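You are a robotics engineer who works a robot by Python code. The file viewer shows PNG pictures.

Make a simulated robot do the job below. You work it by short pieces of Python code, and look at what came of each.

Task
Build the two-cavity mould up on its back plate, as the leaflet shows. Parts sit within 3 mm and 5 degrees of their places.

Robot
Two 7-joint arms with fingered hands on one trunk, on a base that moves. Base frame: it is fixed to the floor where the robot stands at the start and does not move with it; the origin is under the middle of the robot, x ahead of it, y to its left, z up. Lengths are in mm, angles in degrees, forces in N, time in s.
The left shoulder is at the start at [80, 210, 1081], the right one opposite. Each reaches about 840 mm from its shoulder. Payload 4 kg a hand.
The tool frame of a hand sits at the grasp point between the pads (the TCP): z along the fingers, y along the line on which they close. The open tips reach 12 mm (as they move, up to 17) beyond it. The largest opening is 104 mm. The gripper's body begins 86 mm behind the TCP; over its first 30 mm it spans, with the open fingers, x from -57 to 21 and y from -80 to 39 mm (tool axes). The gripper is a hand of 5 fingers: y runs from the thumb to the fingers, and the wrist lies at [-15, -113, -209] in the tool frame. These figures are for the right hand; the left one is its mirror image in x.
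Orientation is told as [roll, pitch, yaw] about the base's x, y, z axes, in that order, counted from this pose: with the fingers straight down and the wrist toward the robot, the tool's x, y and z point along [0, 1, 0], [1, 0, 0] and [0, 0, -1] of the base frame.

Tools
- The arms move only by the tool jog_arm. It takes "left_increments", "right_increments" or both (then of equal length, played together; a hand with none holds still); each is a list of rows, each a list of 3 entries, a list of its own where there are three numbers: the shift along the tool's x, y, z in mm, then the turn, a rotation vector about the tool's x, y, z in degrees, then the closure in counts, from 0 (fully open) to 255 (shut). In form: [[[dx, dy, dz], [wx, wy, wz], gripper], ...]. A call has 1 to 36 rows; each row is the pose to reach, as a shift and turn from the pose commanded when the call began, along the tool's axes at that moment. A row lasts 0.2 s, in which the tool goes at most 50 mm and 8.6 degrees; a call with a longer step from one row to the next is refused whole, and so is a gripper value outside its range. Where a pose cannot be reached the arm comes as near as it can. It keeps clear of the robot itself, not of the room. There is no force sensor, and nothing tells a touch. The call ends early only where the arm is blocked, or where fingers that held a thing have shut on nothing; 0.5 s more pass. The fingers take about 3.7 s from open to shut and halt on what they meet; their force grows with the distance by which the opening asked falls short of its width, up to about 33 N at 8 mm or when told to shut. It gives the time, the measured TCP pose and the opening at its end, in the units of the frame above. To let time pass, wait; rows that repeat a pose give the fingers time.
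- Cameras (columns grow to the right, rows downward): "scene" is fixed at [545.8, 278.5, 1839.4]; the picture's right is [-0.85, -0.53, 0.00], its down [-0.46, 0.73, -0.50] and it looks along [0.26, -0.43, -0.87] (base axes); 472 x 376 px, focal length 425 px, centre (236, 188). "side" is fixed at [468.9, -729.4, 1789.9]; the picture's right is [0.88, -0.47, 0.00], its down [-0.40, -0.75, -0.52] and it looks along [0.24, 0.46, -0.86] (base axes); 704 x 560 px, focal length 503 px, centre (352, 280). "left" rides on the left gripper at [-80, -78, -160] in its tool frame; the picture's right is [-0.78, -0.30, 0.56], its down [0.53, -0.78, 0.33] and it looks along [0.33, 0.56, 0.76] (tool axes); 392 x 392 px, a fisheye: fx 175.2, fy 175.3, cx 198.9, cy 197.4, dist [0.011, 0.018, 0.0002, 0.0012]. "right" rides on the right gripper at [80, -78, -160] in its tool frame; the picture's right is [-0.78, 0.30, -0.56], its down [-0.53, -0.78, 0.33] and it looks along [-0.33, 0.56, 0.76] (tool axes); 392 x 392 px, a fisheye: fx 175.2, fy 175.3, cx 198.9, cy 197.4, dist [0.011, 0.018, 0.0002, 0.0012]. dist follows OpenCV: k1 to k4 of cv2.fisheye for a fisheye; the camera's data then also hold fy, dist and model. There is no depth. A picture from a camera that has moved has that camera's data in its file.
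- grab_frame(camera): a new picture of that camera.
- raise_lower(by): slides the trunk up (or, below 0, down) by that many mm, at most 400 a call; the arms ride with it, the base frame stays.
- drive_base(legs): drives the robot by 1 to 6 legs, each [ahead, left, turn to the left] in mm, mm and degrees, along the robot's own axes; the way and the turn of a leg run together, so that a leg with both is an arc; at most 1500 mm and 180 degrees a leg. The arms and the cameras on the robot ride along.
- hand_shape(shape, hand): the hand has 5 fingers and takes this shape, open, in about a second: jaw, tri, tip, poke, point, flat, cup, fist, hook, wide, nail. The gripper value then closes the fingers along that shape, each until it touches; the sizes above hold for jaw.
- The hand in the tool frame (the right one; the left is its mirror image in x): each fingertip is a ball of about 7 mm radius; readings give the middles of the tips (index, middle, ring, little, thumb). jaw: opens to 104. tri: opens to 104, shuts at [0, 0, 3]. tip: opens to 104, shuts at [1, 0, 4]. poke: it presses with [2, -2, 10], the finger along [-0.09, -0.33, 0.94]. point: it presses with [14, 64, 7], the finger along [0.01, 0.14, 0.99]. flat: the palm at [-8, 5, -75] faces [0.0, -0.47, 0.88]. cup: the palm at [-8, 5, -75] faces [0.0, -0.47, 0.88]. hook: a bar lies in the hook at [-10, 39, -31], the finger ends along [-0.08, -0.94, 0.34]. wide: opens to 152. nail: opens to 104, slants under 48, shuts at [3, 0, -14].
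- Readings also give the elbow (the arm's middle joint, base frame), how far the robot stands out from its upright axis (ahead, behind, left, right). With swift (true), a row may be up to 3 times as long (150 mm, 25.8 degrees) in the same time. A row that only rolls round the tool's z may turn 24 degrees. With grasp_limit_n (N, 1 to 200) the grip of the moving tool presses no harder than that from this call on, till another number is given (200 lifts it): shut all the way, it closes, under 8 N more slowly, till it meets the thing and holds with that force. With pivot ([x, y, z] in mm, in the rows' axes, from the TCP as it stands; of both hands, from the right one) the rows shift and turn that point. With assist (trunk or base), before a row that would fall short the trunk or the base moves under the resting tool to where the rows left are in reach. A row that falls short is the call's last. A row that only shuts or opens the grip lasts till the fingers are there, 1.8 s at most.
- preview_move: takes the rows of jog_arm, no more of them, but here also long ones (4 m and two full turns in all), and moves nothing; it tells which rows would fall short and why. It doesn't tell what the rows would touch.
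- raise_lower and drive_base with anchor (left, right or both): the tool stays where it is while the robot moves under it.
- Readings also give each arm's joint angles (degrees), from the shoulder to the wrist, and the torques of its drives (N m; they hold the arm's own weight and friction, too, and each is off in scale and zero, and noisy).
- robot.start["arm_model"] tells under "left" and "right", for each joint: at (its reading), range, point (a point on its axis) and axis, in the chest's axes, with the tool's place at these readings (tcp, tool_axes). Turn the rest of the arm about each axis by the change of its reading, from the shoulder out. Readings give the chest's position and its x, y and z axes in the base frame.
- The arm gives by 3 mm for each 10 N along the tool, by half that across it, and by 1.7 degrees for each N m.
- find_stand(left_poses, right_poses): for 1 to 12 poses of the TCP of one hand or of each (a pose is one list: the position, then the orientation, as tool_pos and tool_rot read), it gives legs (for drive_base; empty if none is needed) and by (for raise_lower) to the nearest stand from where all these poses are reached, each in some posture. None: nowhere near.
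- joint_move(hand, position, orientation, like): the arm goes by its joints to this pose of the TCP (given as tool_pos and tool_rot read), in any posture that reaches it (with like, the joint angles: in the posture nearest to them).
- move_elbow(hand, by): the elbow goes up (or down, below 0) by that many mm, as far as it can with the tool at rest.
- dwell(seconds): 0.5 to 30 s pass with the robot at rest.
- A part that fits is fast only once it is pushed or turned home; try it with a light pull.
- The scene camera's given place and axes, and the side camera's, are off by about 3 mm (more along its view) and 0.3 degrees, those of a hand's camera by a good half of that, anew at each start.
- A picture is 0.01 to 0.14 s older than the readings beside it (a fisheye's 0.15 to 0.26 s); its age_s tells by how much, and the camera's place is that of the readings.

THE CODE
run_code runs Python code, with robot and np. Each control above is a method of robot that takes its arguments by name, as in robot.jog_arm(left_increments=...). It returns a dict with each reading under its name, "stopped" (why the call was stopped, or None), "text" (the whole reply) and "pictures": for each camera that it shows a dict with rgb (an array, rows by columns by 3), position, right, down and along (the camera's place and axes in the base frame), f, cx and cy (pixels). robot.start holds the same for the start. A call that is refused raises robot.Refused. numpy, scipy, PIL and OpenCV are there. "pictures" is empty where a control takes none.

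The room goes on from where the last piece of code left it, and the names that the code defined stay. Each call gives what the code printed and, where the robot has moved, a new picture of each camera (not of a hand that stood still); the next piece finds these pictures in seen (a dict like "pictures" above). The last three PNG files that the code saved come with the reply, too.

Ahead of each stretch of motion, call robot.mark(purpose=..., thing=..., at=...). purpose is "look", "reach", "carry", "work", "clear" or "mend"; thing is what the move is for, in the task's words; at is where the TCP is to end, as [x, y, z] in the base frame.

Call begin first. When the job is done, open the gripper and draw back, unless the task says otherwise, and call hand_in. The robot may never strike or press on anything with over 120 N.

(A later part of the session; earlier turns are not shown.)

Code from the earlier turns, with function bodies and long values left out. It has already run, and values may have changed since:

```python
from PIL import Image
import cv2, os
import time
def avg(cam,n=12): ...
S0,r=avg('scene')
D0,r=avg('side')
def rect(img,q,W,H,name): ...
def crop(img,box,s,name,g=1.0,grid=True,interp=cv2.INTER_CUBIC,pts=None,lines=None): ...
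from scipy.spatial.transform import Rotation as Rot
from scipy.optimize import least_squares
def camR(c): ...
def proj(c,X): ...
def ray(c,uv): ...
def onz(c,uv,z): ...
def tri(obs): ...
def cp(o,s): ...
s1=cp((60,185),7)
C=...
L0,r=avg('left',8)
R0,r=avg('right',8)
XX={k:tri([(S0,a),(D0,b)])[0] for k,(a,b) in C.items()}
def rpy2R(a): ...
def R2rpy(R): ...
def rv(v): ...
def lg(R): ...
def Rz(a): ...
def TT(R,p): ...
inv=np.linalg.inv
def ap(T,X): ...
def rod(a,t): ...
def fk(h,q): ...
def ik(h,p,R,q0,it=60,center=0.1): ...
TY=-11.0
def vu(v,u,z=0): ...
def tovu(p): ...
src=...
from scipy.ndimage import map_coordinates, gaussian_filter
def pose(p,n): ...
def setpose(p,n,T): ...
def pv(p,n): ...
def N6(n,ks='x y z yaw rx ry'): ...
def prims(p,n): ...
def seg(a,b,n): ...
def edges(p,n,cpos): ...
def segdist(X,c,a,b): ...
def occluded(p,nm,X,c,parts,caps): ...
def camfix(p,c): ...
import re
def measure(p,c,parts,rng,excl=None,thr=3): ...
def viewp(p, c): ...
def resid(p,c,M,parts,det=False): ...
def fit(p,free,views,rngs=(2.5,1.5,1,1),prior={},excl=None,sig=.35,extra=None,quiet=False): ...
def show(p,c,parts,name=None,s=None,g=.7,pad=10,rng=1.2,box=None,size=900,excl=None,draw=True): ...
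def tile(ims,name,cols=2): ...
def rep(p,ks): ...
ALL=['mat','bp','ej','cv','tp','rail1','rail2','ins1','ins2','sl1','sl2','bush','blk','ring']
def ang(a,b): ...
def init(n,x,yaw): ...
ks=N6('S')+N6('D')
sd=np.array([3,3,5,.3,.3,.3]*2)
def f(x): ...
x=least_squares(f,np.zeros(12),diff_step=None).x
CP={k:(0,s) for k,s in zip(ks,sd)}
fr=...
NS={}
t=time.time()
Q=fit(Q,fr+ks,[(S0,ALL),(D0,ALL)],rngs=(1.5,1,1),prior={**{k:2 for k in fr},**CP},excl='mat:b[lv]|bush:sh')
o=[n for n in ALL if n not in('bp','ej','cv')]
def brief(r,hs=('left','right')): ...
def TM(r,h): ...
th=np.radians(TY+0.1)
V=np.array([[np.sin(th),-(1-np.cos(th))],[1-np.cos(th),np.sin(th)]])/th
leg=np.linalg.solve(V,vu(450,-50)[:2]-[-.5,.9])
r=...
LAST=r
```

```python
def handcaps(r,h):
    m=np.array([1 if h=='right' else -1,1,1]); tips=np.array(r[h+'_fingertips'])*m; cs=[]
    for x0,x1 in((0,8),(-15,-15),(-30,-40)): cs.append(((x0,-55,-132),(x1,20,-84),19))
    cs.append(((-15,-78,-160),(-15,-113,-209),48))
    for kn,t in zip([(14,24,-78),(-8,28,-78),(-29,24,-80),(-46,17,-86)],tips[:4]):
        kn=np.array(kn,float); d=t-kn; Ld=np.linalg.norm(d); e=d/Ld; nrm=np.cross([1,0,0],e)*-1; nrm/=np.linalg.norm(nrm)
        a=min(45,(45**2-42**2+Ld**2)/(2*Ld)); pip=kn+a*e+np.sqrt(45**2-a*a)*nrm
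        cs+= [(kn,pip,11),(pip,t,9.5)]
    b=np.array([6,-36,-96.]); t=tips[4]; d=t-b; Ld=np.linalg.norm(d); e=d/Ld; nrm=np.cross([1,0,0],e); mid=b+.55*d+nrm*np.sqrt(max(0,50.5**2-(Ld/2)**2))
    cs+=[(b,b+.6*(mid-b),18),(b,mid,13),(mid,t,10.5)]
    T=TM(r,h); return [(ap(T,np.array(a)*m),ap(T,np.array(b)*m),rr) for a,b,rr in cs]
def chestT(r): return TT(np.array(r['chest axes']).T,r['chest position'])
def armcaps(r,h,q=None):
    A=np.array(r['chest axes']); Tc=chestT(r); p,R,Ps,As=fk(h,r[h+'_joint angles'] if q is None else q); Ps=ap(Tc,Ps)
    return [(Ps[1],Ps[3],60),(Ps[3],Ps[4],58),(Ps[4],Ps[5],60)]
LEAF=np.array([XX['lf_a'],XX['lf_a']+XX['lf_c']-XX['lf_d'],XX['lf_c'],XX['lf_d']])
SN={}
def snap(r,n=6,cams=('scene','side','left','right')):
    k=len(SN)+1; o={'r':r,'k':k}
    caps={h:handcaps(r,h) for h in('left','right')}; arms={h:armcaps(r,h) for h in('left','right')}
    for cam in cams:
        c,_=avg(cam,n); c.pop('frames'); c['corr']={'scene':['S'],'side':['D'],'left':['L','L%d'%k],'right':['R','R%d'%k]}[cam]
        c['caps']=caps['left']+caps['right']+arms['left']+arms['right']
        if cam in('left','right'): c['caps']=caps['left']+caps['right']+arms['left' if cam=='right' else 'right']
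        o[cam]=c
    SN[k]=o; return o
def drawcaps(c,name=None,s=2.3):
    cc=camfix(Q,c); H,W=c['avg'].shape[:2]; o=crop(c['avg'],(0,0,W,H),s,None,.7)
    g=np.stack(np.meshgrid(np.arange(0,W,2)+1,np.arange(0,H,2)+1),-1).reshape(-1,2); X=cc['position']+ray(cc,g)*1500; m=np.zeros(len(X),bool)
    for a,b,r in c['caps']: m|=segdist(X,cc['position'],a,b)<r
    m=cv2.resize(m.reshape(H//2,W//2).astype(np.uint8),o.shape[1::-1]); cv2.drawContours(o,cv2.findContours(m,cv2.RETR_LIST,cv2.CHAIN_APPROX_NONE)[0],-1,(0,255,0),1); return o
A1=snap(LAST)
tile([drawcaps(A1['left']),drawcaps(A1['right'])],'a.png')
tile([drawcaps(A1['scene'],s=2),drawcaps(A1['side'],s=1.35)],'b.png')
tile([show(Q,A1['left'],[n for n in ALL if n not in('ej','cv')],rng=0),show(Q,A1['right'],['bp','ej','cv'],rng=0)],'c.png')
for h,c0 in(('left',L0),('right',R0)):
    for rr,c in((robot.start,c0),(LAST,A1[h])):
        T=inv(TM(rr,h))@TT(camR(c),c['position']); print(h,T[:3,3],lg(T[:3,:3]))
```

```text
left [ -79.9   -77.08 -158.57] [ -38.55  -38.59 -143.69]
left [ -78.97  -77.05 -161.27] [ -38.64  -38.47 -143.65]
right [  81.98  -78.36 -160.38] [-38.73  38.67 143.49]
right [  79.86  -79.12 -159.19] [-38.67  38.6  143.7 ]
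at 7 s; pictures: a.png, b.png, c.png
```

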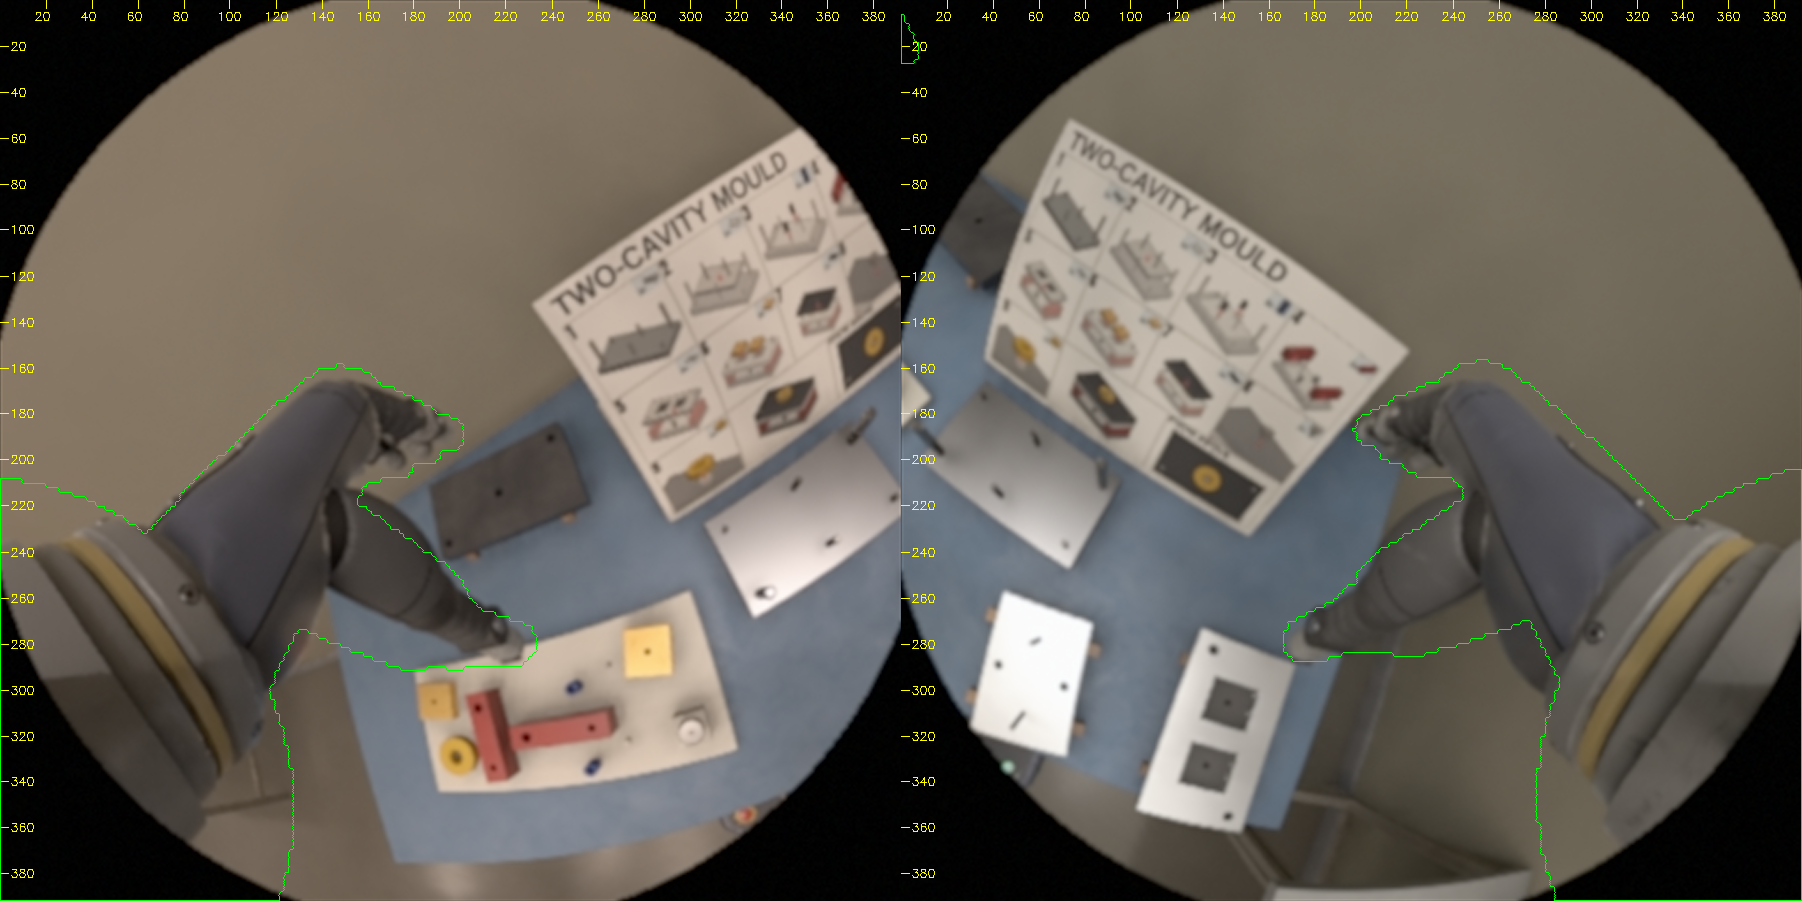

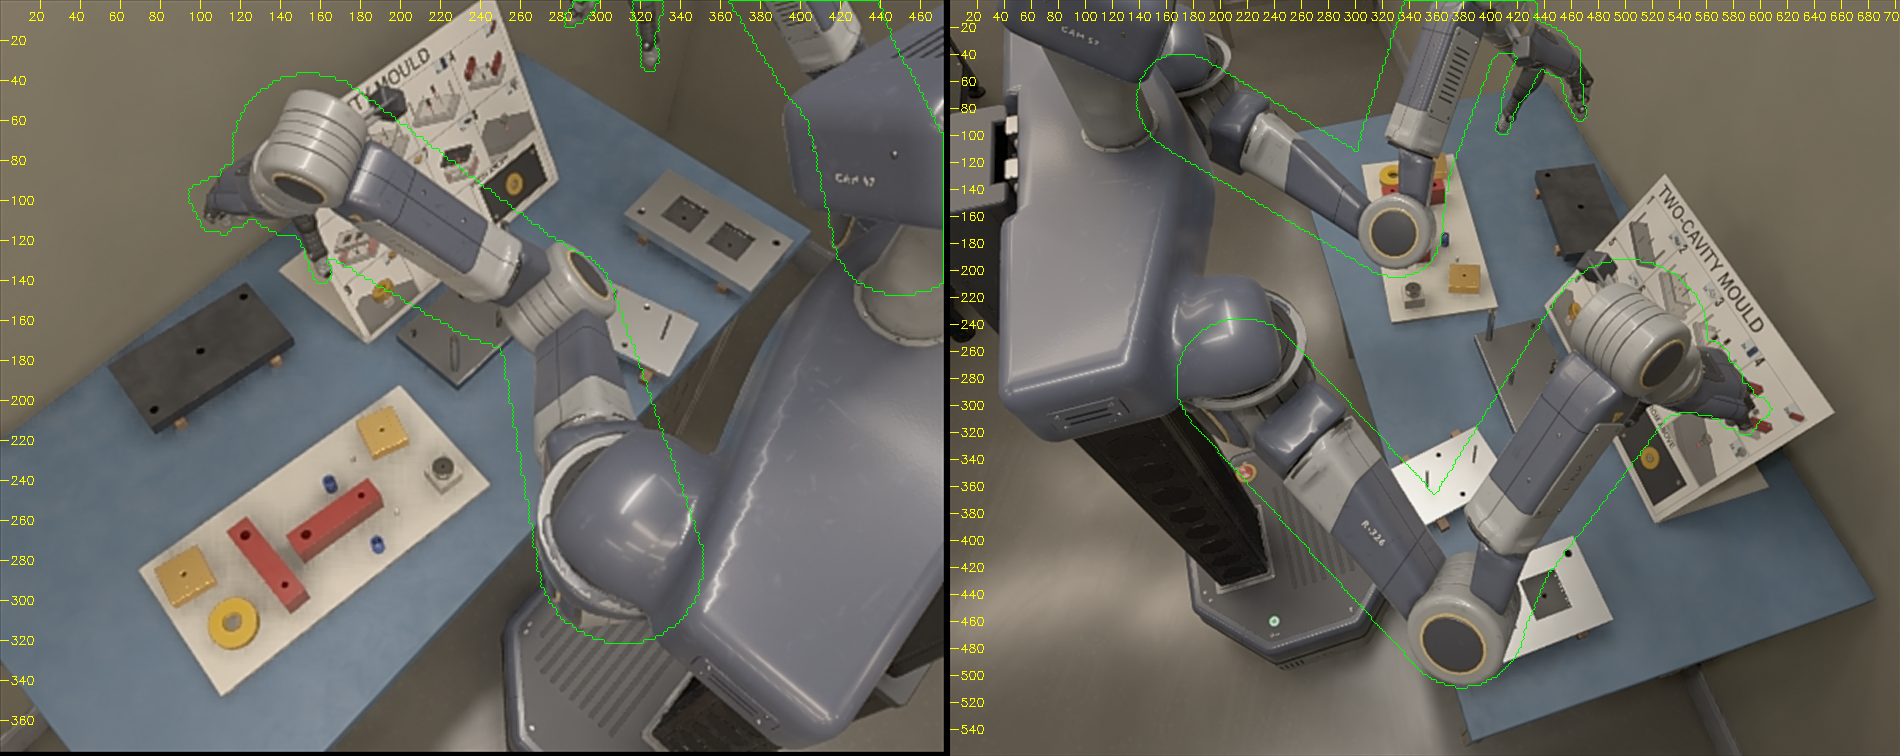

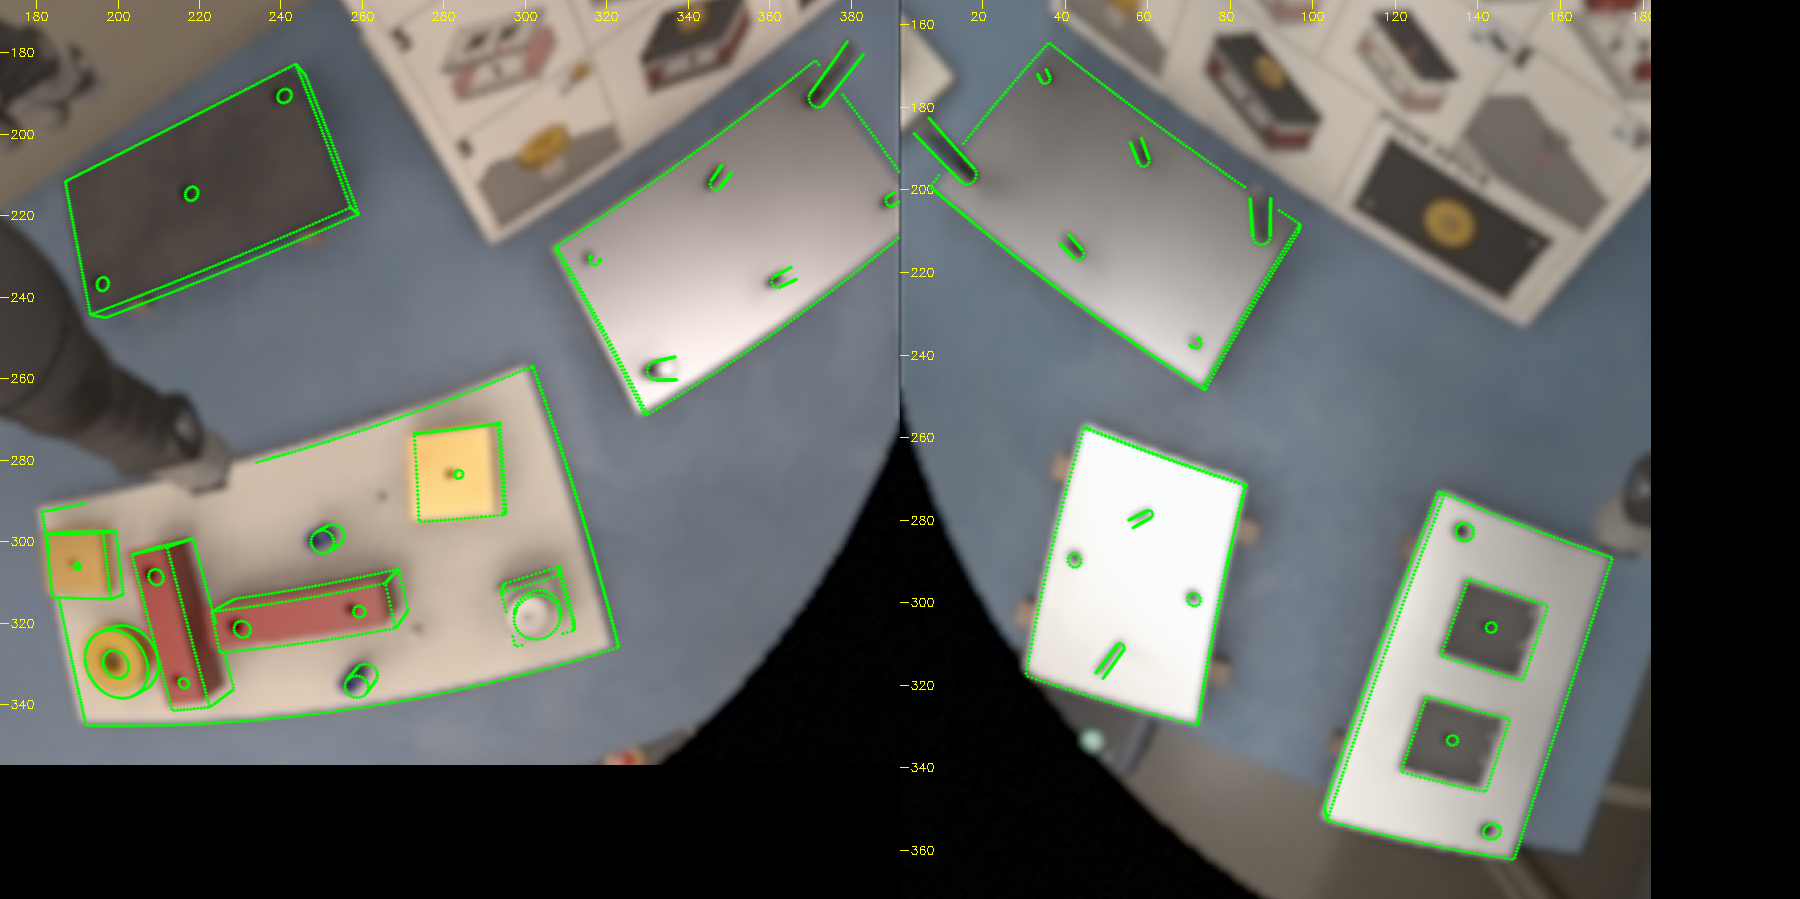

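```python
src=src.replace("spline_filter(c['avg'][...,i].astype(float))","spline_filter((c['avg'][...,i].astype(float)/255)**GAM[c.get('model','pin')])")
src=src.replace("g=np.linalg.norm(gv,axis=-1)/1.73","ga=GAM[c.get('model','pin')]; g=np.linalg.norm(gv,axis=-1)/1.73*(255/ga*np.maximum(pr.mean((1,2)),1e-3)**(1/ga-1))[:,None]")
exec(src)
def polymask(c,polys):
    m=c.get('mask',np.zeros(c['avg'].shape[:2],np.uint8))
    for p in polys: cv2.fillPoly(m,[np.int32(np.round(p))],1)
    c['mask']=m
polymask(D0,[[(529,126),(660,305),(523,390),(437,227)]]); polymask(S0,[[(385,100),(385,142),(420,142),(420,100)]])
L0['corr']=['L','L0'];R0['corr']=['R','R0'];L0['caps']=handcaps(robot.start,'left');R0['caps']=handcaps(robot.start,'right')
MATP=['mat','rail1','rail2','ins1','ins2','sl1','sl2','bush','blk','ring']
def camprior(names):
    o={}
    for n in names:
        sd=[3,3,5,.3,.3,.3] if n in('S','D') else [1.7,1.7,2.5,.2,.25,.25] if n in('L','R') else [.8,.8,.8,.1,.1,.1]
        o.update({k:(0,s) for k,s in zip(N6(n),sd)})
    return o
VW=[(S0,ALL),(D0,ALL),(L0,['mat','tp','bp','ej','ring','rail1','rail2']),(R0,['mat','tp','bp','ej']),(A1['left'],MATP+['tp','bp']),(A1['right'],['bp','ej','cv'])]
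CP=camprior(['S','D','L','R','L0','R0','L1','R1'])
EX='mat:b[lv]|bush:sh'
res={}
for g in (1.0,1.6,2.2):
    GAM={'pin':g,'fisheye':g}
    for c,_ in VW: c.pop('coef',None)
    q=fit(Q,fr+list(CP),VW,rngs=(2.5,1.5,1,1),prior={**{k:3 for k in fr},**CP},excl=EX); res[g]=q
    print(g)
    for n in ['bp','ej','cv','tp','mat','S','D','L','R','L0','R0','L1','R1']: print(' ',n,pv(q,n))
    rep(q,[k for k in fr if '_' in k])
```

```text
fit n [3050, 2771, 1440, 1201, 1668, 924] rms px [0.168, 0.169, 0.182, 0.208, 0.196, 0.179]
1.0
  bp [ 893.05 -306.09  844.07   78.87    0.      0.  ]
  ej [ 692.6  -393.94  852.9     0.83    0.      0.  ]
  cv [ 678.74 -602.72  860.79   -8.62    0.      0.  ]
  tp [1174.89  -39.69  861.6    71.4     0.      0.  ]
  mat [897.94  68.89 834.45  71.89   0.     0.  ]
  S [ 3.02 -2.01 -5.39  0.05 -0.2  -0.02]
  D [ 0.15 -2.93 -2.46  0.09 -0.08  0.08]
  L [ 0.68 -0.7  -2.59 -0.13 -0.05  0.14]
  R [ 3.72  0.55 -3.25  0.03  0.15 -0.01]
  L0 [ 0.23 -0.64  0.7   0.07 -0.01 -0.03]
  R0 [ 1.39 -0.95  0.32  0.05 -0.13 -0.01]
  L1 [-0.08  0.49 -0.97 -0.1   0.    0.05]
  R1 [-0.56  1.07 -0.66 -0.05  0.16  0.  ]
mat_L=399.35(0.53)  mat_W=190.29(0.25)  bp_L=219.25(0.32)  bp_W=119.77(0.19)  bp_H=16.58(0.26)  bp_px=92.58(0.15)  bp_py=39.91(0.11)  bp_pr=5.21(0.06)  bp_gy=35.91(0.11)  bp_gr=3.49(0.08)  bp_dy=39.85(0.19)  bp_dr=3.26(0.13)  ej_L=147.52(0.32)  ej_W=100.31(0.31)  ej_H=10.00(3.00)  ej_px=39.99(0.10)  ej_pr=2.36(0.06)  ej_hy=35.87(0.17)  ej_hr=3.68(0.11)  cv_L=221.02(0.35)  cv_W=120.28(0.22)  cv_H=19.40(0.25)  cv_hx=92.70(0.19)  cv_hy=39.92(0.16)  cv_hr=5.42(0.10)  cv_px=39.88(0.08)  cv_pL=52.05(0.15)  cv_pW=55.03(0.15)  cv_pd=9.99(0.43)  cv_er=3.40(0.12)  tp_L=219.39(0.35)  tp_W=119.74(0.22)  tp_H=20.97(0.23)  tp_hx=92.93(0.26)  tp_hy=39.86(0.25)  tp_hr=5.42(0.16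)  tp_cr=5.34(0.20)  rail_L=119.77(0.30)  rail_W=29.62(0.13)  rail_H=37.52(0.22)  rail_bx=40.10(0.22)  rail_sx=39.91(0.24)  rail_br=5.53(0.12)  rail_sr=3.73(0.14)  ins1_L=56.39(0.41)  ins1_W=52.68(0.27)  ins2_L=52.85(0.27)  ins2_W=56.11(0.25)  ins_H=17.00(0.31)  ins_r=2.83(0.17)  sl_H=22.74(0.50)  sl_r=7.56(0.08)  bush_H=11.90(0.59)  bush_r=13.14(0.11)  ring_H=13.70(0.40)  ring_r=28.31(0.08)  ring_hr=9.06(0.16)  blk_L=36.39(0.47)  blk_H=22.48(0.57)
fit n [3048, 2780, 1559, 1173, 1650, 926] rms px [0.148, 0.156, 0.173, 0.189, 0.192, 0.132]
1.6
  bp [ 892.82 -305.69  843.69   78.82    0.      0.  ]
  ej [ 692.4  -393.5   852.63    0.8     0.      0.  ]
  cv [ 678.43 -602.08  860.27   -8.65    0.      0.  ]
  tp [1174.55  -39.71  861.83   71.35    0.      0.  ]
  mat [897.93  69.07 834.45  71.85   0.     0.  ]
  S [ 2.92 -1.74 -4.61  0.1  -0.21 -0.01]
  D [-0.06 -1.87 -1.3   0.13 -0.02  0.07]
  L [ 0.66 -1.04 -2.44 -0.08 -0.09  0.17]
  R [ 4.1   0.57 -2.89  0.05  0.12 -0.1 ]
  L0 [-0.   -0.55  0.45  0.03 -0.   -0.04]
  R0 [ 1.51 -0.7   0.45  0.04 -0.09 -0.01]
  L1 [ 0.15  0.32 -0.7  -0.05 -0.01  0.06]
  R1 [-0.6   0.83 -0.75 -0.03  0.11 -0.01]
mat_L=398.73(0.53)  mat_W=189.71(0.25)  bp_L=219.09(0.32)  bp_W=119.53(0.19)  bp_H=16.96(0.22)  bp_px=92.65(0.14)  bp_py=39.76(0.11)  bp_pr=5.54(0.06)  bp_gy=35.90(0.11)  bp_gr=3.75(0.08)  bp_dy=39.82(0.19)  bp_dr=3.46(0.13)  ej_L=146.99(0.32)  ej_W=99.80(0.31)  ej_H=10.00(3.00)  ej_px=39.96(0.10)  ej_pr=2.55(0.06)  ej_hy=35.85(0.16)  ej_hr=4.10(0.11)  cv_L=220.25(0.34)  cv_W=119.98(0.22)  cv_H=19.40(0.25)  cv_hx=92.68(0.19)  cv_hy=39.96(0.16)  cv_hr=5.74(0.09)  cv_px=39.85(0.08)  cv_pL=52.49(0.14)  cv_pW=55.42(0.15)  cv_pd=9.94(0.42)  cv_er=3.58(0.12)  tp_L=219.39(0.35)  tp_W=119.73(0.22)  tp_H=21.42(0.23)  tp_hx=92.74(0.25)  tp_hy=39.88(0.24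)  tp_hr=5.80(0.16)  tp_cr=5.91(0.19)  rail_L=119.63(0.30)  rail_W=29.74(0.12)  rail_H=38.46(0.21)  rail_bx=40.07(0.21)  rail_sx=39.90(0.22)  rail_br=5.87(0.11)  rail_sr=4.00(0.13)  ins1_L=56.16(0.41)  ins1_W=52.84(0.27)  ins2_L=52.73(0.27)  ins2_W=56.11(0.25)  ins_H=17.20(0.31)  ins_r=2.96(0.17)  sl_H=22.90(0.47)  sl_r=7.87(0.08)  bush_H=11.82(0.60)  bush_r=13.34(0.11)  ring_H=15.51(0.40)  ring_r=28.38(0.08)  ring_hr=10.91(0.15)  blk_L=36.30(0.47)  blk_H=22.79(0.57)
fit n [2798, 2523, 1396, 1151, 1636, 928] rms px [0.139, 0.152, 0.161, 0.168, 0.187, 0.109]
2.2
  bp [ 892.93 -305.35  845.78   78.77    0.      0.  ]
  ej [ 692.32 -392.97  852.49    0.78    0.      0.  ]
  cv [ 678.24 -601.4   860.28   -8.69    0.      0.  ]
  tp [1174.32  -39.74  862.32   71.32    0.      0.  ]
  mat [898.14  69.22 834.27  71.81   0.     0.  ]
  S [ 2.6  -0.24 -3.93  0.15 -0.14 -0.  ]
  D [-1.53 -1.97 -0.36  0.13 -0.01  0.14]
  L [ 1.64 -1.23 -2.05 -0.02 -0.1   0.08]
  R [ 4.45  0.5  -2.58  0.07  0.12 -0.16]
  L0 [ 0.16 -0.19  0.28  0.01  0.04 -0.06]
  R0 [ 1.39 -0.39  0.77  0.02 -0.04  0.01]
  L1 [ 0.2  -0.08 -0.49 -0.01 -0.06  0.07]
  R1 [-0.41  0.5  -1.04 -0.    0.06 -0.04]
mat_L=398.09(0.53)  mat_W=189.22(0.25)  bp_L=216.97(0.49)  bp_W=117.14(0.23)  bp_H=16.14(3.00)  bp_px=92.54(0.14)  bp_py=39.79(0.13)  bp_pr=5.87(0.06)  bp_gy=35.95(0.11)  bp_gr=4.10(0.08)  bp_dy=39.80(0.20)  bp_dr=3.92(0.13)  ej_L=146.63(0.31)  ej_W=99.53(0.30)  ej_H=10.00(3.00)  ej_px=39.94(0.10)  ej_pr=2.69(0.06)  ej_hy=35.86(0.15)  ej_hr=4.37(0.10)  cv_L=219.68(0.34)  cv_W=119.70(0.22)  cv_H=19.42(0.25)  cv_hx=92.65(0.18)  cv_hy=39.97(0.15)  cv_hr=6.01(0.09)  cv_px=39.83(0.08)  cv_pL=52.87(0.15)  cv_pW=55.77(0.15)  cv_pd=9.90(0.42)  cv_er=3.73(0.12)  tp_L=219.37(0.35)  tp_W=119.78(0.22)  tp_H=21.74(0.24)  tp_hx=92.55(0.25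)  tp_hy=39.90(0.24)  tp_hr=6.13(0.15)  tp_cr=6.25(0.19)  rail_L=119.43(0.30)  rail_W=29.75(0.12)  rail_H=39.18(0.21)  rail_bx=40.06(0.20)  rail_sx=39.88(0.22)  rail_br=6.16(0.11)  rail_sr=4.22(0.12)  ins1_L=56.02(0.41)  ins1_W=52.91(0.27)  ins2_L=52.57(0.28)  ins2_W=56.01(0.26)  ins_H=17.43(0.31)  ins_r=3.08(0.17)  sl_H=23.11(0.46)  sl_r=8.13(0.08)  bush_H=11.90(0.60)  bush_r=13.55(0.11)  ring_H=16.51(0.40)  ring_r=28.37(0.08)  ring_hr=11.24(0.13)  blk_L=36.21(0.46)  blk_H=23.08(0.57)
at 7 s; pictures: none, as the robot has not moved
```

```python
Q=res[2.2]
robot.mark(purpose='reach',thing='ejector plate',at=[692,-393,850])
r=robot.hand_shape(shape='wide',hand='right')
robot.mark(purpose='reach',thing='blue sleeve',at=[914,20,960])
r=robot.hand_shape(shape='tri',hand='left'); brief(r); LAST=r
A2=snap(r)
tile([drawcaps(A2['left']),drawcaps(A2['right'])],'a.png')
tile([crop(A2['side']['avg'],(380,0,500,120),7.5,None,.55),crop(A2['scene']['avg'],(80,40,200,160),7.5,None,.55)],'b.png')
for h in('left','right'):
    c=A2[h];T=inv(TM(r,h))@TT(camR(c),c['position']); print(h,T[:3,3],lg(T[:3,:3]),c['position'],A1[h]['position'])
```

```text
t 8.3 stopped None base [436.5, -133.7, -11.1] chest [439.2, -136.5, 1239.3]
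left [1001.3, -90.5, 1158.4] [0.1, 0.1, -11.0] w 102.2 tri 
  tips [[-7.4, 58.2, 2.6], [9.5, 58.5, 3.4], [25.2, -8.7, -53.2], [37.4, -9.1, -56.8], [-0.3, -59.9, 2.0]] 
  q [-39.5, 74.8, 42.9, 95.3, -48.7, -105.9, -28.5] tau [0.93, 12.99, -3.82, 1.4, 0.46, 0.75, 0.02] elbow [726.8, -171.6, 1144.1]
right [859.5, -549.3, 1153.5] [0.1, 0.1, -10.9] w 151.4 wide 
  tips [[6.3, 83.4, -13.8], [-11.0, 82.9, -12.8], [-27.6, 83.6, -17.3], [-45.9, 77.2, -38.4], [-0.5, -84.2, -15.8]] 
  q [57.7, 72.6, -42.0, 101.6, 58.6, -105.1, 20.0] tau [-1.24, 11.26, 4.01, 0.47, -0.4, 0.84, -0.24] elbow [565.9, -621.6, 1137.2]
left [ -79.32  -77.51 -159.2 ] [ -38.59  -38.45 -143.67] [ 910.3 -153.9 1317.6] [ 911.1 -153.4 1318.9]
right [  80.2   -79.72 -159.62] [-38.6   38.46 143.7 ] [ 796.6 -455.8 1313.4] [ 798.2 -456.5 1313.3]
at 8 s; pictures: scene, right, side, a.png, b.png
```

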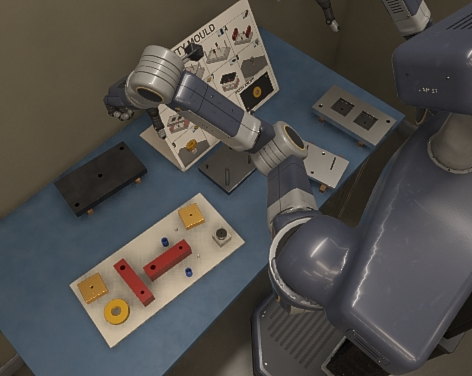

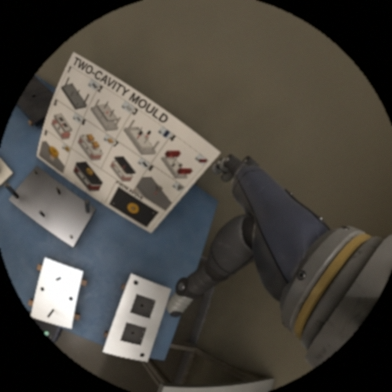

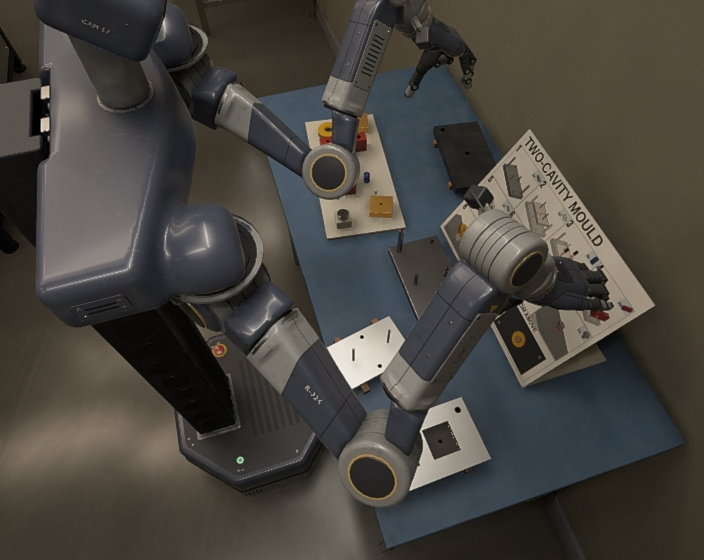

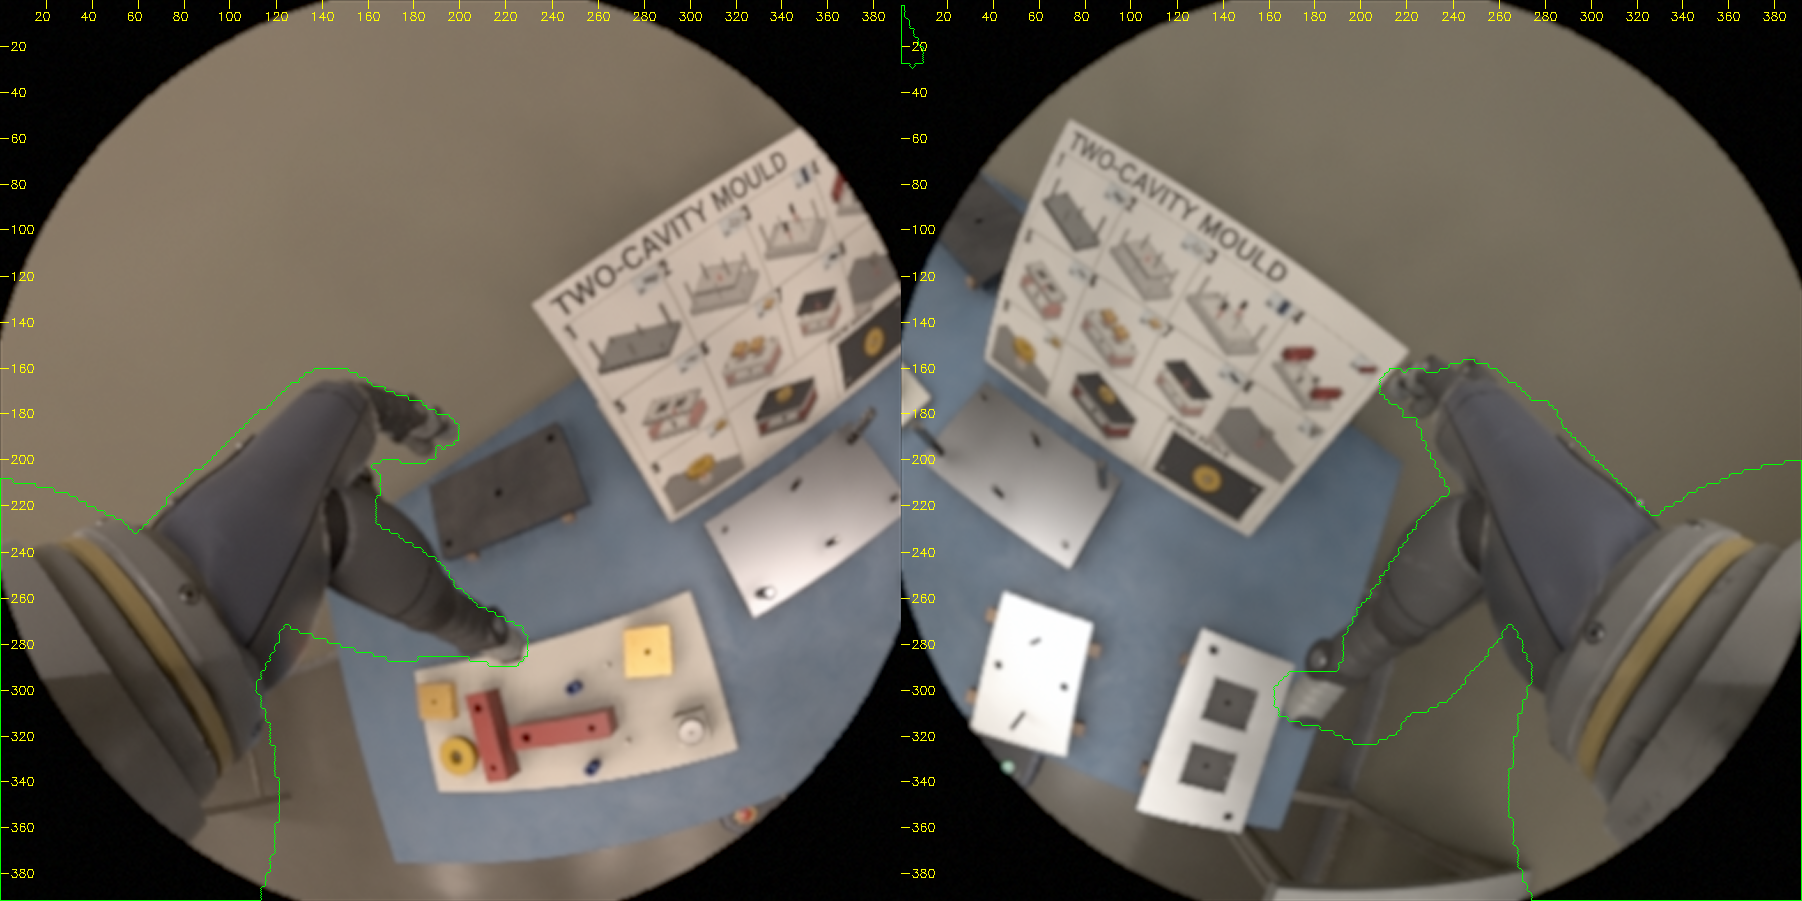

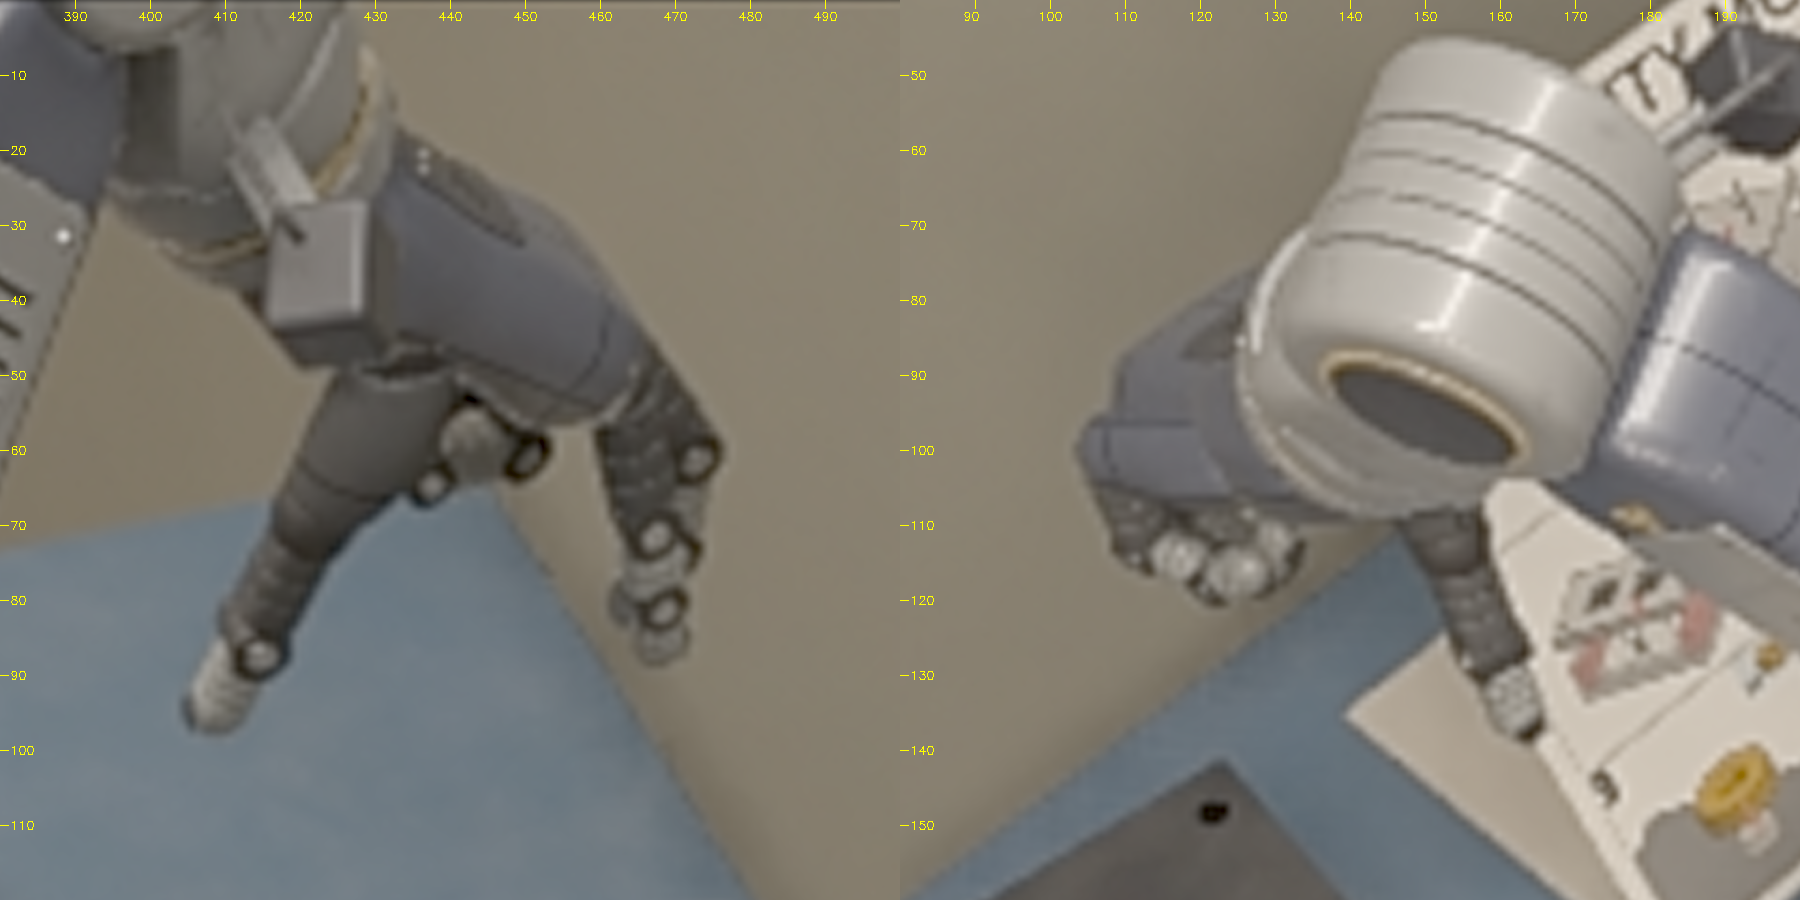

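```python
def onplane(c,uv,T,ax,val):
    cc=camfix(Q,c); Ti=inv(T); o=ap(Ti,cc['position']); d=Ti[:3,:3]@ray(cc,uv); return o+d*(val-o[ax])/d[ax]
TL=TM(LAST,'left')
for n,uv,x in [('ringPIP',(450.5,61),18),('ringDIP',(437.5,64.5),18),('idxPIP',(467.3,71.5),-20),('idxDIP',(468.3,81),-17),('midPIP',(473,61),0),('thIP',(414.5,87.5),-10),('thtip',(408.7,93),0),('idxtip',(467.7,85),-7)]: print(n,onplane(A2['side'],uv,TL,0,x))
from scipy.ndimage import gaussian_filter1d
def G(p,yaw,pitch=0,roll=0): return TT(rpy2R([roll,pitch,yaw]),p)
CMD={}
for h in('left','right'):
    a,b=TM(A1['r'],h),TM(A2['r'],h); CMD[h]=TT(a[:3,:3],(a[:3,3]+b[:3,3])/2)
GR={'left':0,'right':0}
def curve(Ts,v,w,blend):
    # dense polyline in units of rows at cruise speed, corners rounded
    Ps=[];Qs=[];q0=None
    for a,b in zip(Ts[:-1],Ts[1:]):
        d=lg(b[:3,:3]@a[:3,:3].T); n=max(2,int(40*max(np.linalg.norm(b[:3,3]-a[:3,3])/v,np.linalg.norm(d)/w)))
        for t in np.arange(n)/n: Ps.append(a[:3,3]*(1-t)+b[:3,3]*t); Qs.append(rv(d*t)@a[:3,:3])
    Ps.append(Ts[-1][:3,3]);Qs.append(Ts[-1][:3,:3]); q=Rot.from_matrix(np.array(Qs)).as_quat()
    for i in range(1,len(q)):
        if q[i]@q[i-1]<0:q[i]*=-1
    X=np.c_[np.array(Ps),q]; n=len(X)
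    if len(Ts)>2 and blend:
        Xp=np.vstack([2*X[0]-X[:0:-1],X,2*X[-1]-X[-2::-1]]); X=gaussian_filter1d(Xp,40*blend/v,axis=0)[n-1:2*n-1]
    return X,n/40
def sample(X,n):
    t=(np.arange(n)+.5)/n; ra=min(.5,3/n); sp=np.sin(np.pi/2*np.minimum(1,np.minimum(t,1-t)/ra)); s=np.cumsum(sp)/sp.sum()*(len(X)-1)
    Y=np.stack([np.interp(s,np.arange(len(X)),X[:,j]) for j in range(7)],1); return [TT(Rot.from_quat(y[3:]).as_matrix(),y[:3]) for y in Y]
def rows(h,Ts,gs):
    Ti=inv(CMD[h]); o=[]
    for T,g in zip(Ts,gs):
        D=Ti@T; o.append([[round(float(x),3) for x in D[:3,3]],[round(float(x),3) for x in lg(D[:3,:3])],int(round(g))])
    return o
def plan(v=35,w=7,blend=20,n=None,**hs):
    # hs: hand=(list of poses, grip)
    cs={h:curve([CMD[h]]+list(a[0]),v,w,blend) for h,a in hs.items()}
    n=n or min(36,int(np.ceil(max(c[1] for c in cs.values())+2.2))); o={}
    for h,(X,_) in cs.items():
        g=hs[h][1]; g=GR[h] if g is None else g
        gs=[g]*n if np.isscalar(g) else list(np.interp(np.arange(1,n+1)/n,*zip(*g)))
        o[h]=(sample(X,n),gs)
    return o
def prev(pl): 
    r=robot.preview_move(**{h+'_increments':rows(h,*a) for h,a in pl.items()}); print(r['text']); return r
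LOG=[]
def go(pl,**kw):
    global LAST
    r=robot.jog_arm(**{h+'_increments':rows(h,*a) for h,a in pl.items()},**kw); LAST=r
    for h,a in pl.items(): CMD[h]=a[0][-1].copy(); GR[h]=int(round(a[1][-1]))
    brief(r,list(pl)); LOG.append((r,{h:CMD[h].copy() for h in CMD},dict(GR)))
    for h in pl: M=TM(r,h); print('  ',h,'meas-cmd',M[:3,3]-CMD[h][:3,3],lg(M[:3,:3]@CMD[h][:3,:3].T))
    ex=[l for l in r['text'].split('\n') if not re.match('time|left_|right_|trunk|robot x|stands|chest',l)]
    if ex: print('!!',ex)
    return r
Tej=G([692.3,-393,849.5],90.8)@TT(np.eye(3),[3,0,0])
def up(T,dz): T=T.copy();T[2,3]+=dz;return T
pl=plan(right=([up(Tej,85)],52),left=([G([914,20,960],-95)],170))
print(len(pl['right'][0])); r=prev(pl); print(r.keys())
```

```text
ringPIP [ 18.    24.4  -40.03]
ringDIP [ 18.    -1.51 -38.09]
idxPIP [-20.    41.54 -40.52]
idxDIP [-17.    50.27 -15.96]
midPIP [  0.    61.13 -44.58]
thIP [-10.   -56.15 -20.63]
thtip [ -0.   -61.88  -2.17]
idxtip [-7.   57.41  1.94]
17
every row is in reach
left fingertips at the last pose, as now bent (base frame): [[900.0, -36.0, 957.0], [917.0, -38.0, 956.0], [938.0, 27.0, 1013.0], [950.0, 27.0, 1017.0], [918.0, 81.0, 958.0]]
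right fingertips at the last pose, as now bent (base frame): [[681.0, -309.0, 949.0], [698.0, -309.0, 948.0], [715.0, -308.0, 952.0], [733.0, -314.0, 973.0], [689.0, -476.0, 950.0]]
dict_keys(['stopped', 'text', 'every row is in reach', 'left fingertips at the last pose, as now bent (base frame)', 'right fingertips at the last pose, as now bent (base frame)', 'pictures'])
at 8 s; pictures: scene, side
```

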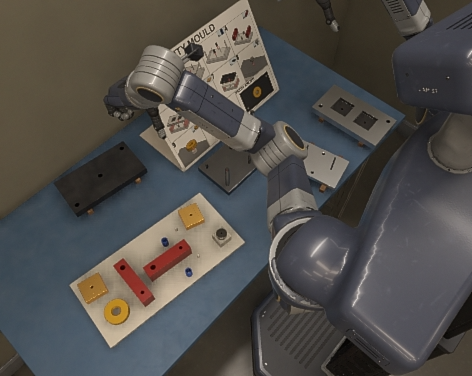

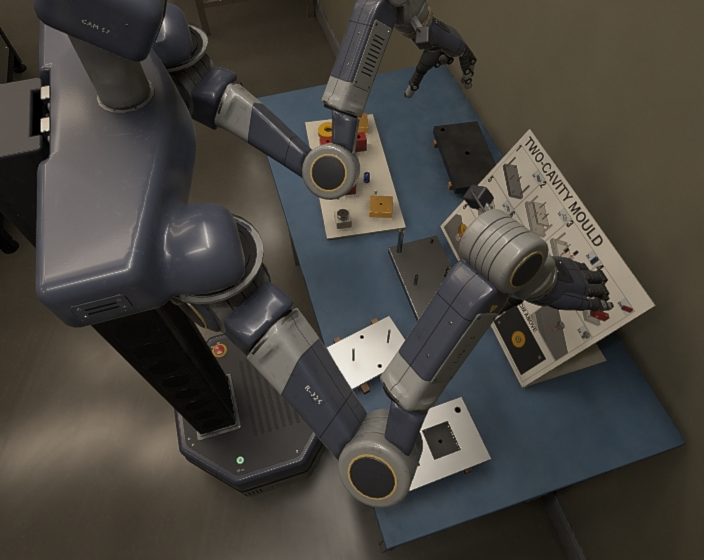

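```python
def mark(p,th,T): robot.mark(purpose=p,thing=th,at=[round(float(x),1) for x in T[:3,3]])
pl=plan(right=([up(Tej,85)],52),left=([G([914,20,950],-75)],170))
mark('reach','ejector plate',Tej)
r=go(pl); A3=snap(r)
```

```text
t 12.8 stopped None base [436.5, -133.7, -11.1] chest [439.4, -134.9, 1240.5]
right [689.8, -390.0, 937.3] [0.0, 0.0, 90.7] w 119.4 wide 
  tips [[5.8, 66.8, -1.8], [-11.8, 66.8, -1.0], [-27.6, 68.6, -5.1], [-42.5, 64.6, -25.2], [-0.3, -67.9, -2.9]] 
  q [84.9, 48.0, -87.0, 115.0, 88.2, -98.3, -70.4] tau [-1.48, 5.49, 3.36, 3.16, 0.77, 0.34, -0.22] elbow [433.9, -572.2, 1039.8]
left [912.3, 19.8, 950.5] [0.1, -0.2, -74.9] w 33.3 tri 
  tips [[-9.0, 24.1, 4.0], [9.1, 24.7, 4.5], [24.6, -6.8, -55.0], [36.8, -8.0, -62.1], [0.2, -24.7, 3.7]] 
  q [-25.3, 87.0, 104.6, 99.4, -60.2, -104.6, -139.1] tau [0.29, 12.44, -4.3, 0.87, 0.56, -0.68, 0.01] elbow [785.5, -134.2, 1233.0]
   right meas-cmd [0.5  3.04 2.8 ] [ 0.   0.  -0.1]
   left meas-cmd [-1.7 -0.2  0.5] [-0.17 -0.15  0.1 ]
!! ["left joints allow a turn about the tool's z of: [50.0, -70.0]", "right joints allow a turn about the tool's z of: [90.0, -170.0]"]
at 13 s; pictures: scene, right, left, side
```

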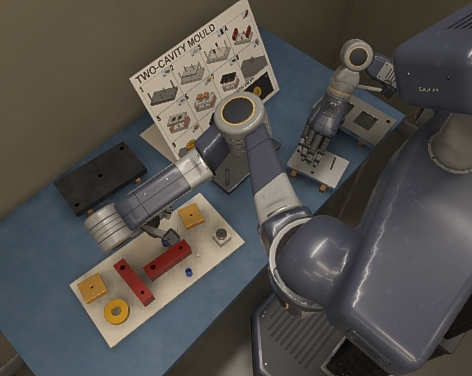

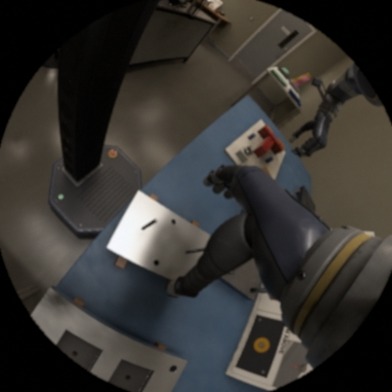

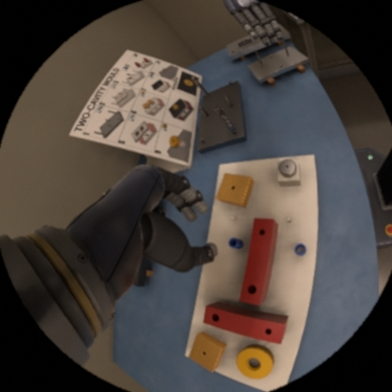

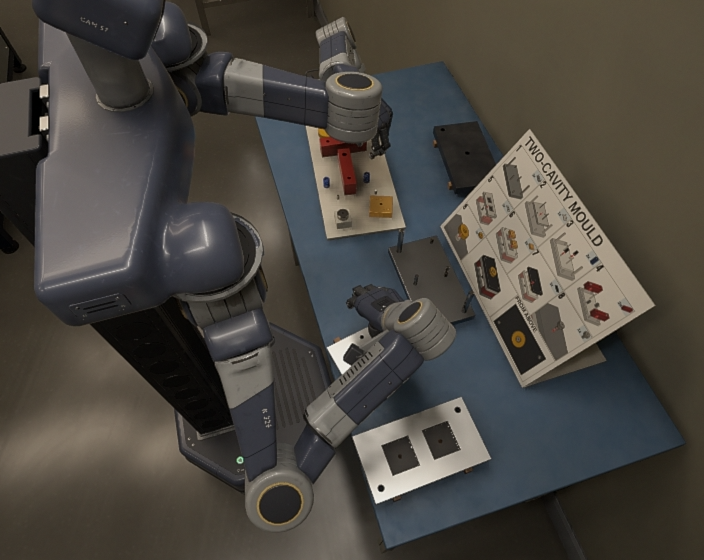

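```python
GAM={'pin':2.2,'fisheye':2.2}
Q.update({'bp_L':220,'bp_W':120,'bp_H':16,'bp.z':844.3,'ej_H':12,'ins_H':20,'sl_H':26,'mat_H':6})
VW=[(S0,ALL),(D0,ALL),(L0,['mat','tp','bp','ej','ring','rail1','rail2']),(R0,['mat','tp','bp','ej']),(A1['left'],MATP+['tp','bp']),(A1['right'],['bp','ej','cv']),(A3['left'],MATP+['bp','ej']),(A3['right'],['ej','cv','mat'])]
CP=camprior(['S','D','L','R','L0','R0','L1','R1','L3','R3'])
fr2=[k for k in fr if k not in('bp_H','ej_H','bp_L','bp_W')]
q=fit(Q,fr2+list(CP),VW,rngs=(3,2,1.5,1,1),prior={**{k:3 for k in fr},**CP},excl=EX)
for n in ALL+['S','D','L','R','L0','R0','L1','R1','L3','R3']: print(' ',n,pv(q,n))
rep(q,[k for k in fr if '_' in k])
show(q,A3['left'],MATP+['bp'],'a.png',size=1500)
show(q,A3['right'],['ej','cv','mat'],'b.png',size=1300)
crop(A3['left']['avg'],(175,70,330,390),5,'c.png',.7)
```

```text
fit n [3117, 2691, 1352, 1149, 1600, 930, 1859, 604] rms px [0.144, 0.161, 0.16, 0.174, 0.226, 0.134, 0.209, 0.117]
  mat [899.08  71.12 833.36  71.79   0.     0.  ]
  bp [ 893.54 -304.32  842.68   78.69    0.      0.  ]
  ej [ 692.7  -392.06  851.22    0.72    0.      0.  ]
  cv [ 678.57 -601.01  859.35   -8.73    0.      0.  ]
  tp [1175.84  -38.16  861.34   71.31    0.      0.  ]
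  rail1 [913.92 146.07 873.34 -16.3    0.     0.  ]
  rail2 [878.01  58.28 873.34  70.19   0.     0.  ]
  ins1 [992.45 207.8  852.27  65.24   0.     0.  ]
  ins2 [901.63 -73.54 852.44  58.92   0.     0.  ]
  sl1 [915.37  22.09 858.29   0.     0.     0.  ]
  sl2 [819.15  55.69 858.14   0.     0.     0.  ]
  bush [801.89 -65.6  868.34   0.     0.     0.  ]
  blk [801.91 -65.29 857.2   72.14   0.     0.  ]
  ring [908.51 221.44 848.63   0.     0.     0.  ]
  S [ 0.53  0.88 -5.94  0.16 -0.14  0.03]
  D [-1.04 -1.94 -1.09  0.16  0.02  0.11]
  L [-0.23 -0.87 -1.46 -0.02 -0.07  0.09]
  R [ 3.05  0.04 -3.22  0.1   0.14 -0.1 ]
  L0 [ 0.35  0.13  0.24  0.06 -0.   -0.06]
  R0 [ 1.5  -0.48  0.72  0.02 -0.08 -0.03]
  L1 [-0.06  0.23 -0.68 -0.01 -0.03  0.14]
  R1 [-0.01  0.49 -1.04 -0.03  0.09 -0.01]
  L3 [-0.34 -0.54  0.29 -0.06  0.02 -0.07]
  R3 [-0.82  0.   -0.01  0.03  0.02  0.02]
mat_L=399.05(0.25)  mat_W=189.50(0.12)  bp_L=220.00(0.00)  bp_W=120.00(0.00)  bp_H=16.00(0.00)  bp_px=92.79(0.09)  bp_py=39.88(0.10)  bp_pr=5.77(0.05)  bp_gy=35.85(0.10)  bp_gr=3.93(0.08)  bp_dy=39.81(0.17)  bp_dr=3.60(0.12)  ej_L=147.08(0.22)  ej_W=99.93(0.16)  ej_H=12.00(0.00)  ej_px=40.01(0.06)  ej_pr=2.63(0.04)  ej_hy=35.98(0.12)  ej_hr=4.38(0.08)  cv_L=219.90(0.20)  cv_W=119.96(0.16)  cv_H=19.49(0.25)  cv_hx=92.73(0.13)  cv_hy=40.04(0.13)  cv_hr=6.03(0.08)  cv_px=39.90(0.06)  cv_pL=53.02(0.11)  cv_pW=55.86(0.12)  cv_pd=9.77(0.31)  cv_er=3.78(0.10)  tp_L=219.85(0.23)  tp_W=120.04(0.17)  tp_H=21.80(0.23)  tp_hx=92.78(0.23)  tp_hy=40.00(0.24)  tp_hr=6.14(0.15)  tp_cr=6.27(0.19)  rail_L=119.55(0.20)  rail_W=29.73(0.08)  rail_H=39.64(0.19)  rail_bx=40.08(0.14)  rail_sx=39.90(0.14)  rail_br=6.34(0.07)  rail_sr=4.37(0.08)  ins1_L=56.15(0.26)  ins1_W=52.91(0.22)  ins2_L=52.67(0.25)  ins2_W=56.10(0.18)  ins_H=17.67(0.26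)  ins_r=3.14(0.12)  sl_H=23.04(0.42)  sl_r=8.26(0.05)  bush_H=10.77(0.44)  bush_r=13.97(0.08)  ring_H=16.52(3.00)  ring_r=28.30(0.06)  ring_hr=11.29(0.09)  blk_L=35.93(0.40)  blk_H=23.41(0.44)
at 13 s; pictures: a.png, b.png, c.png
```

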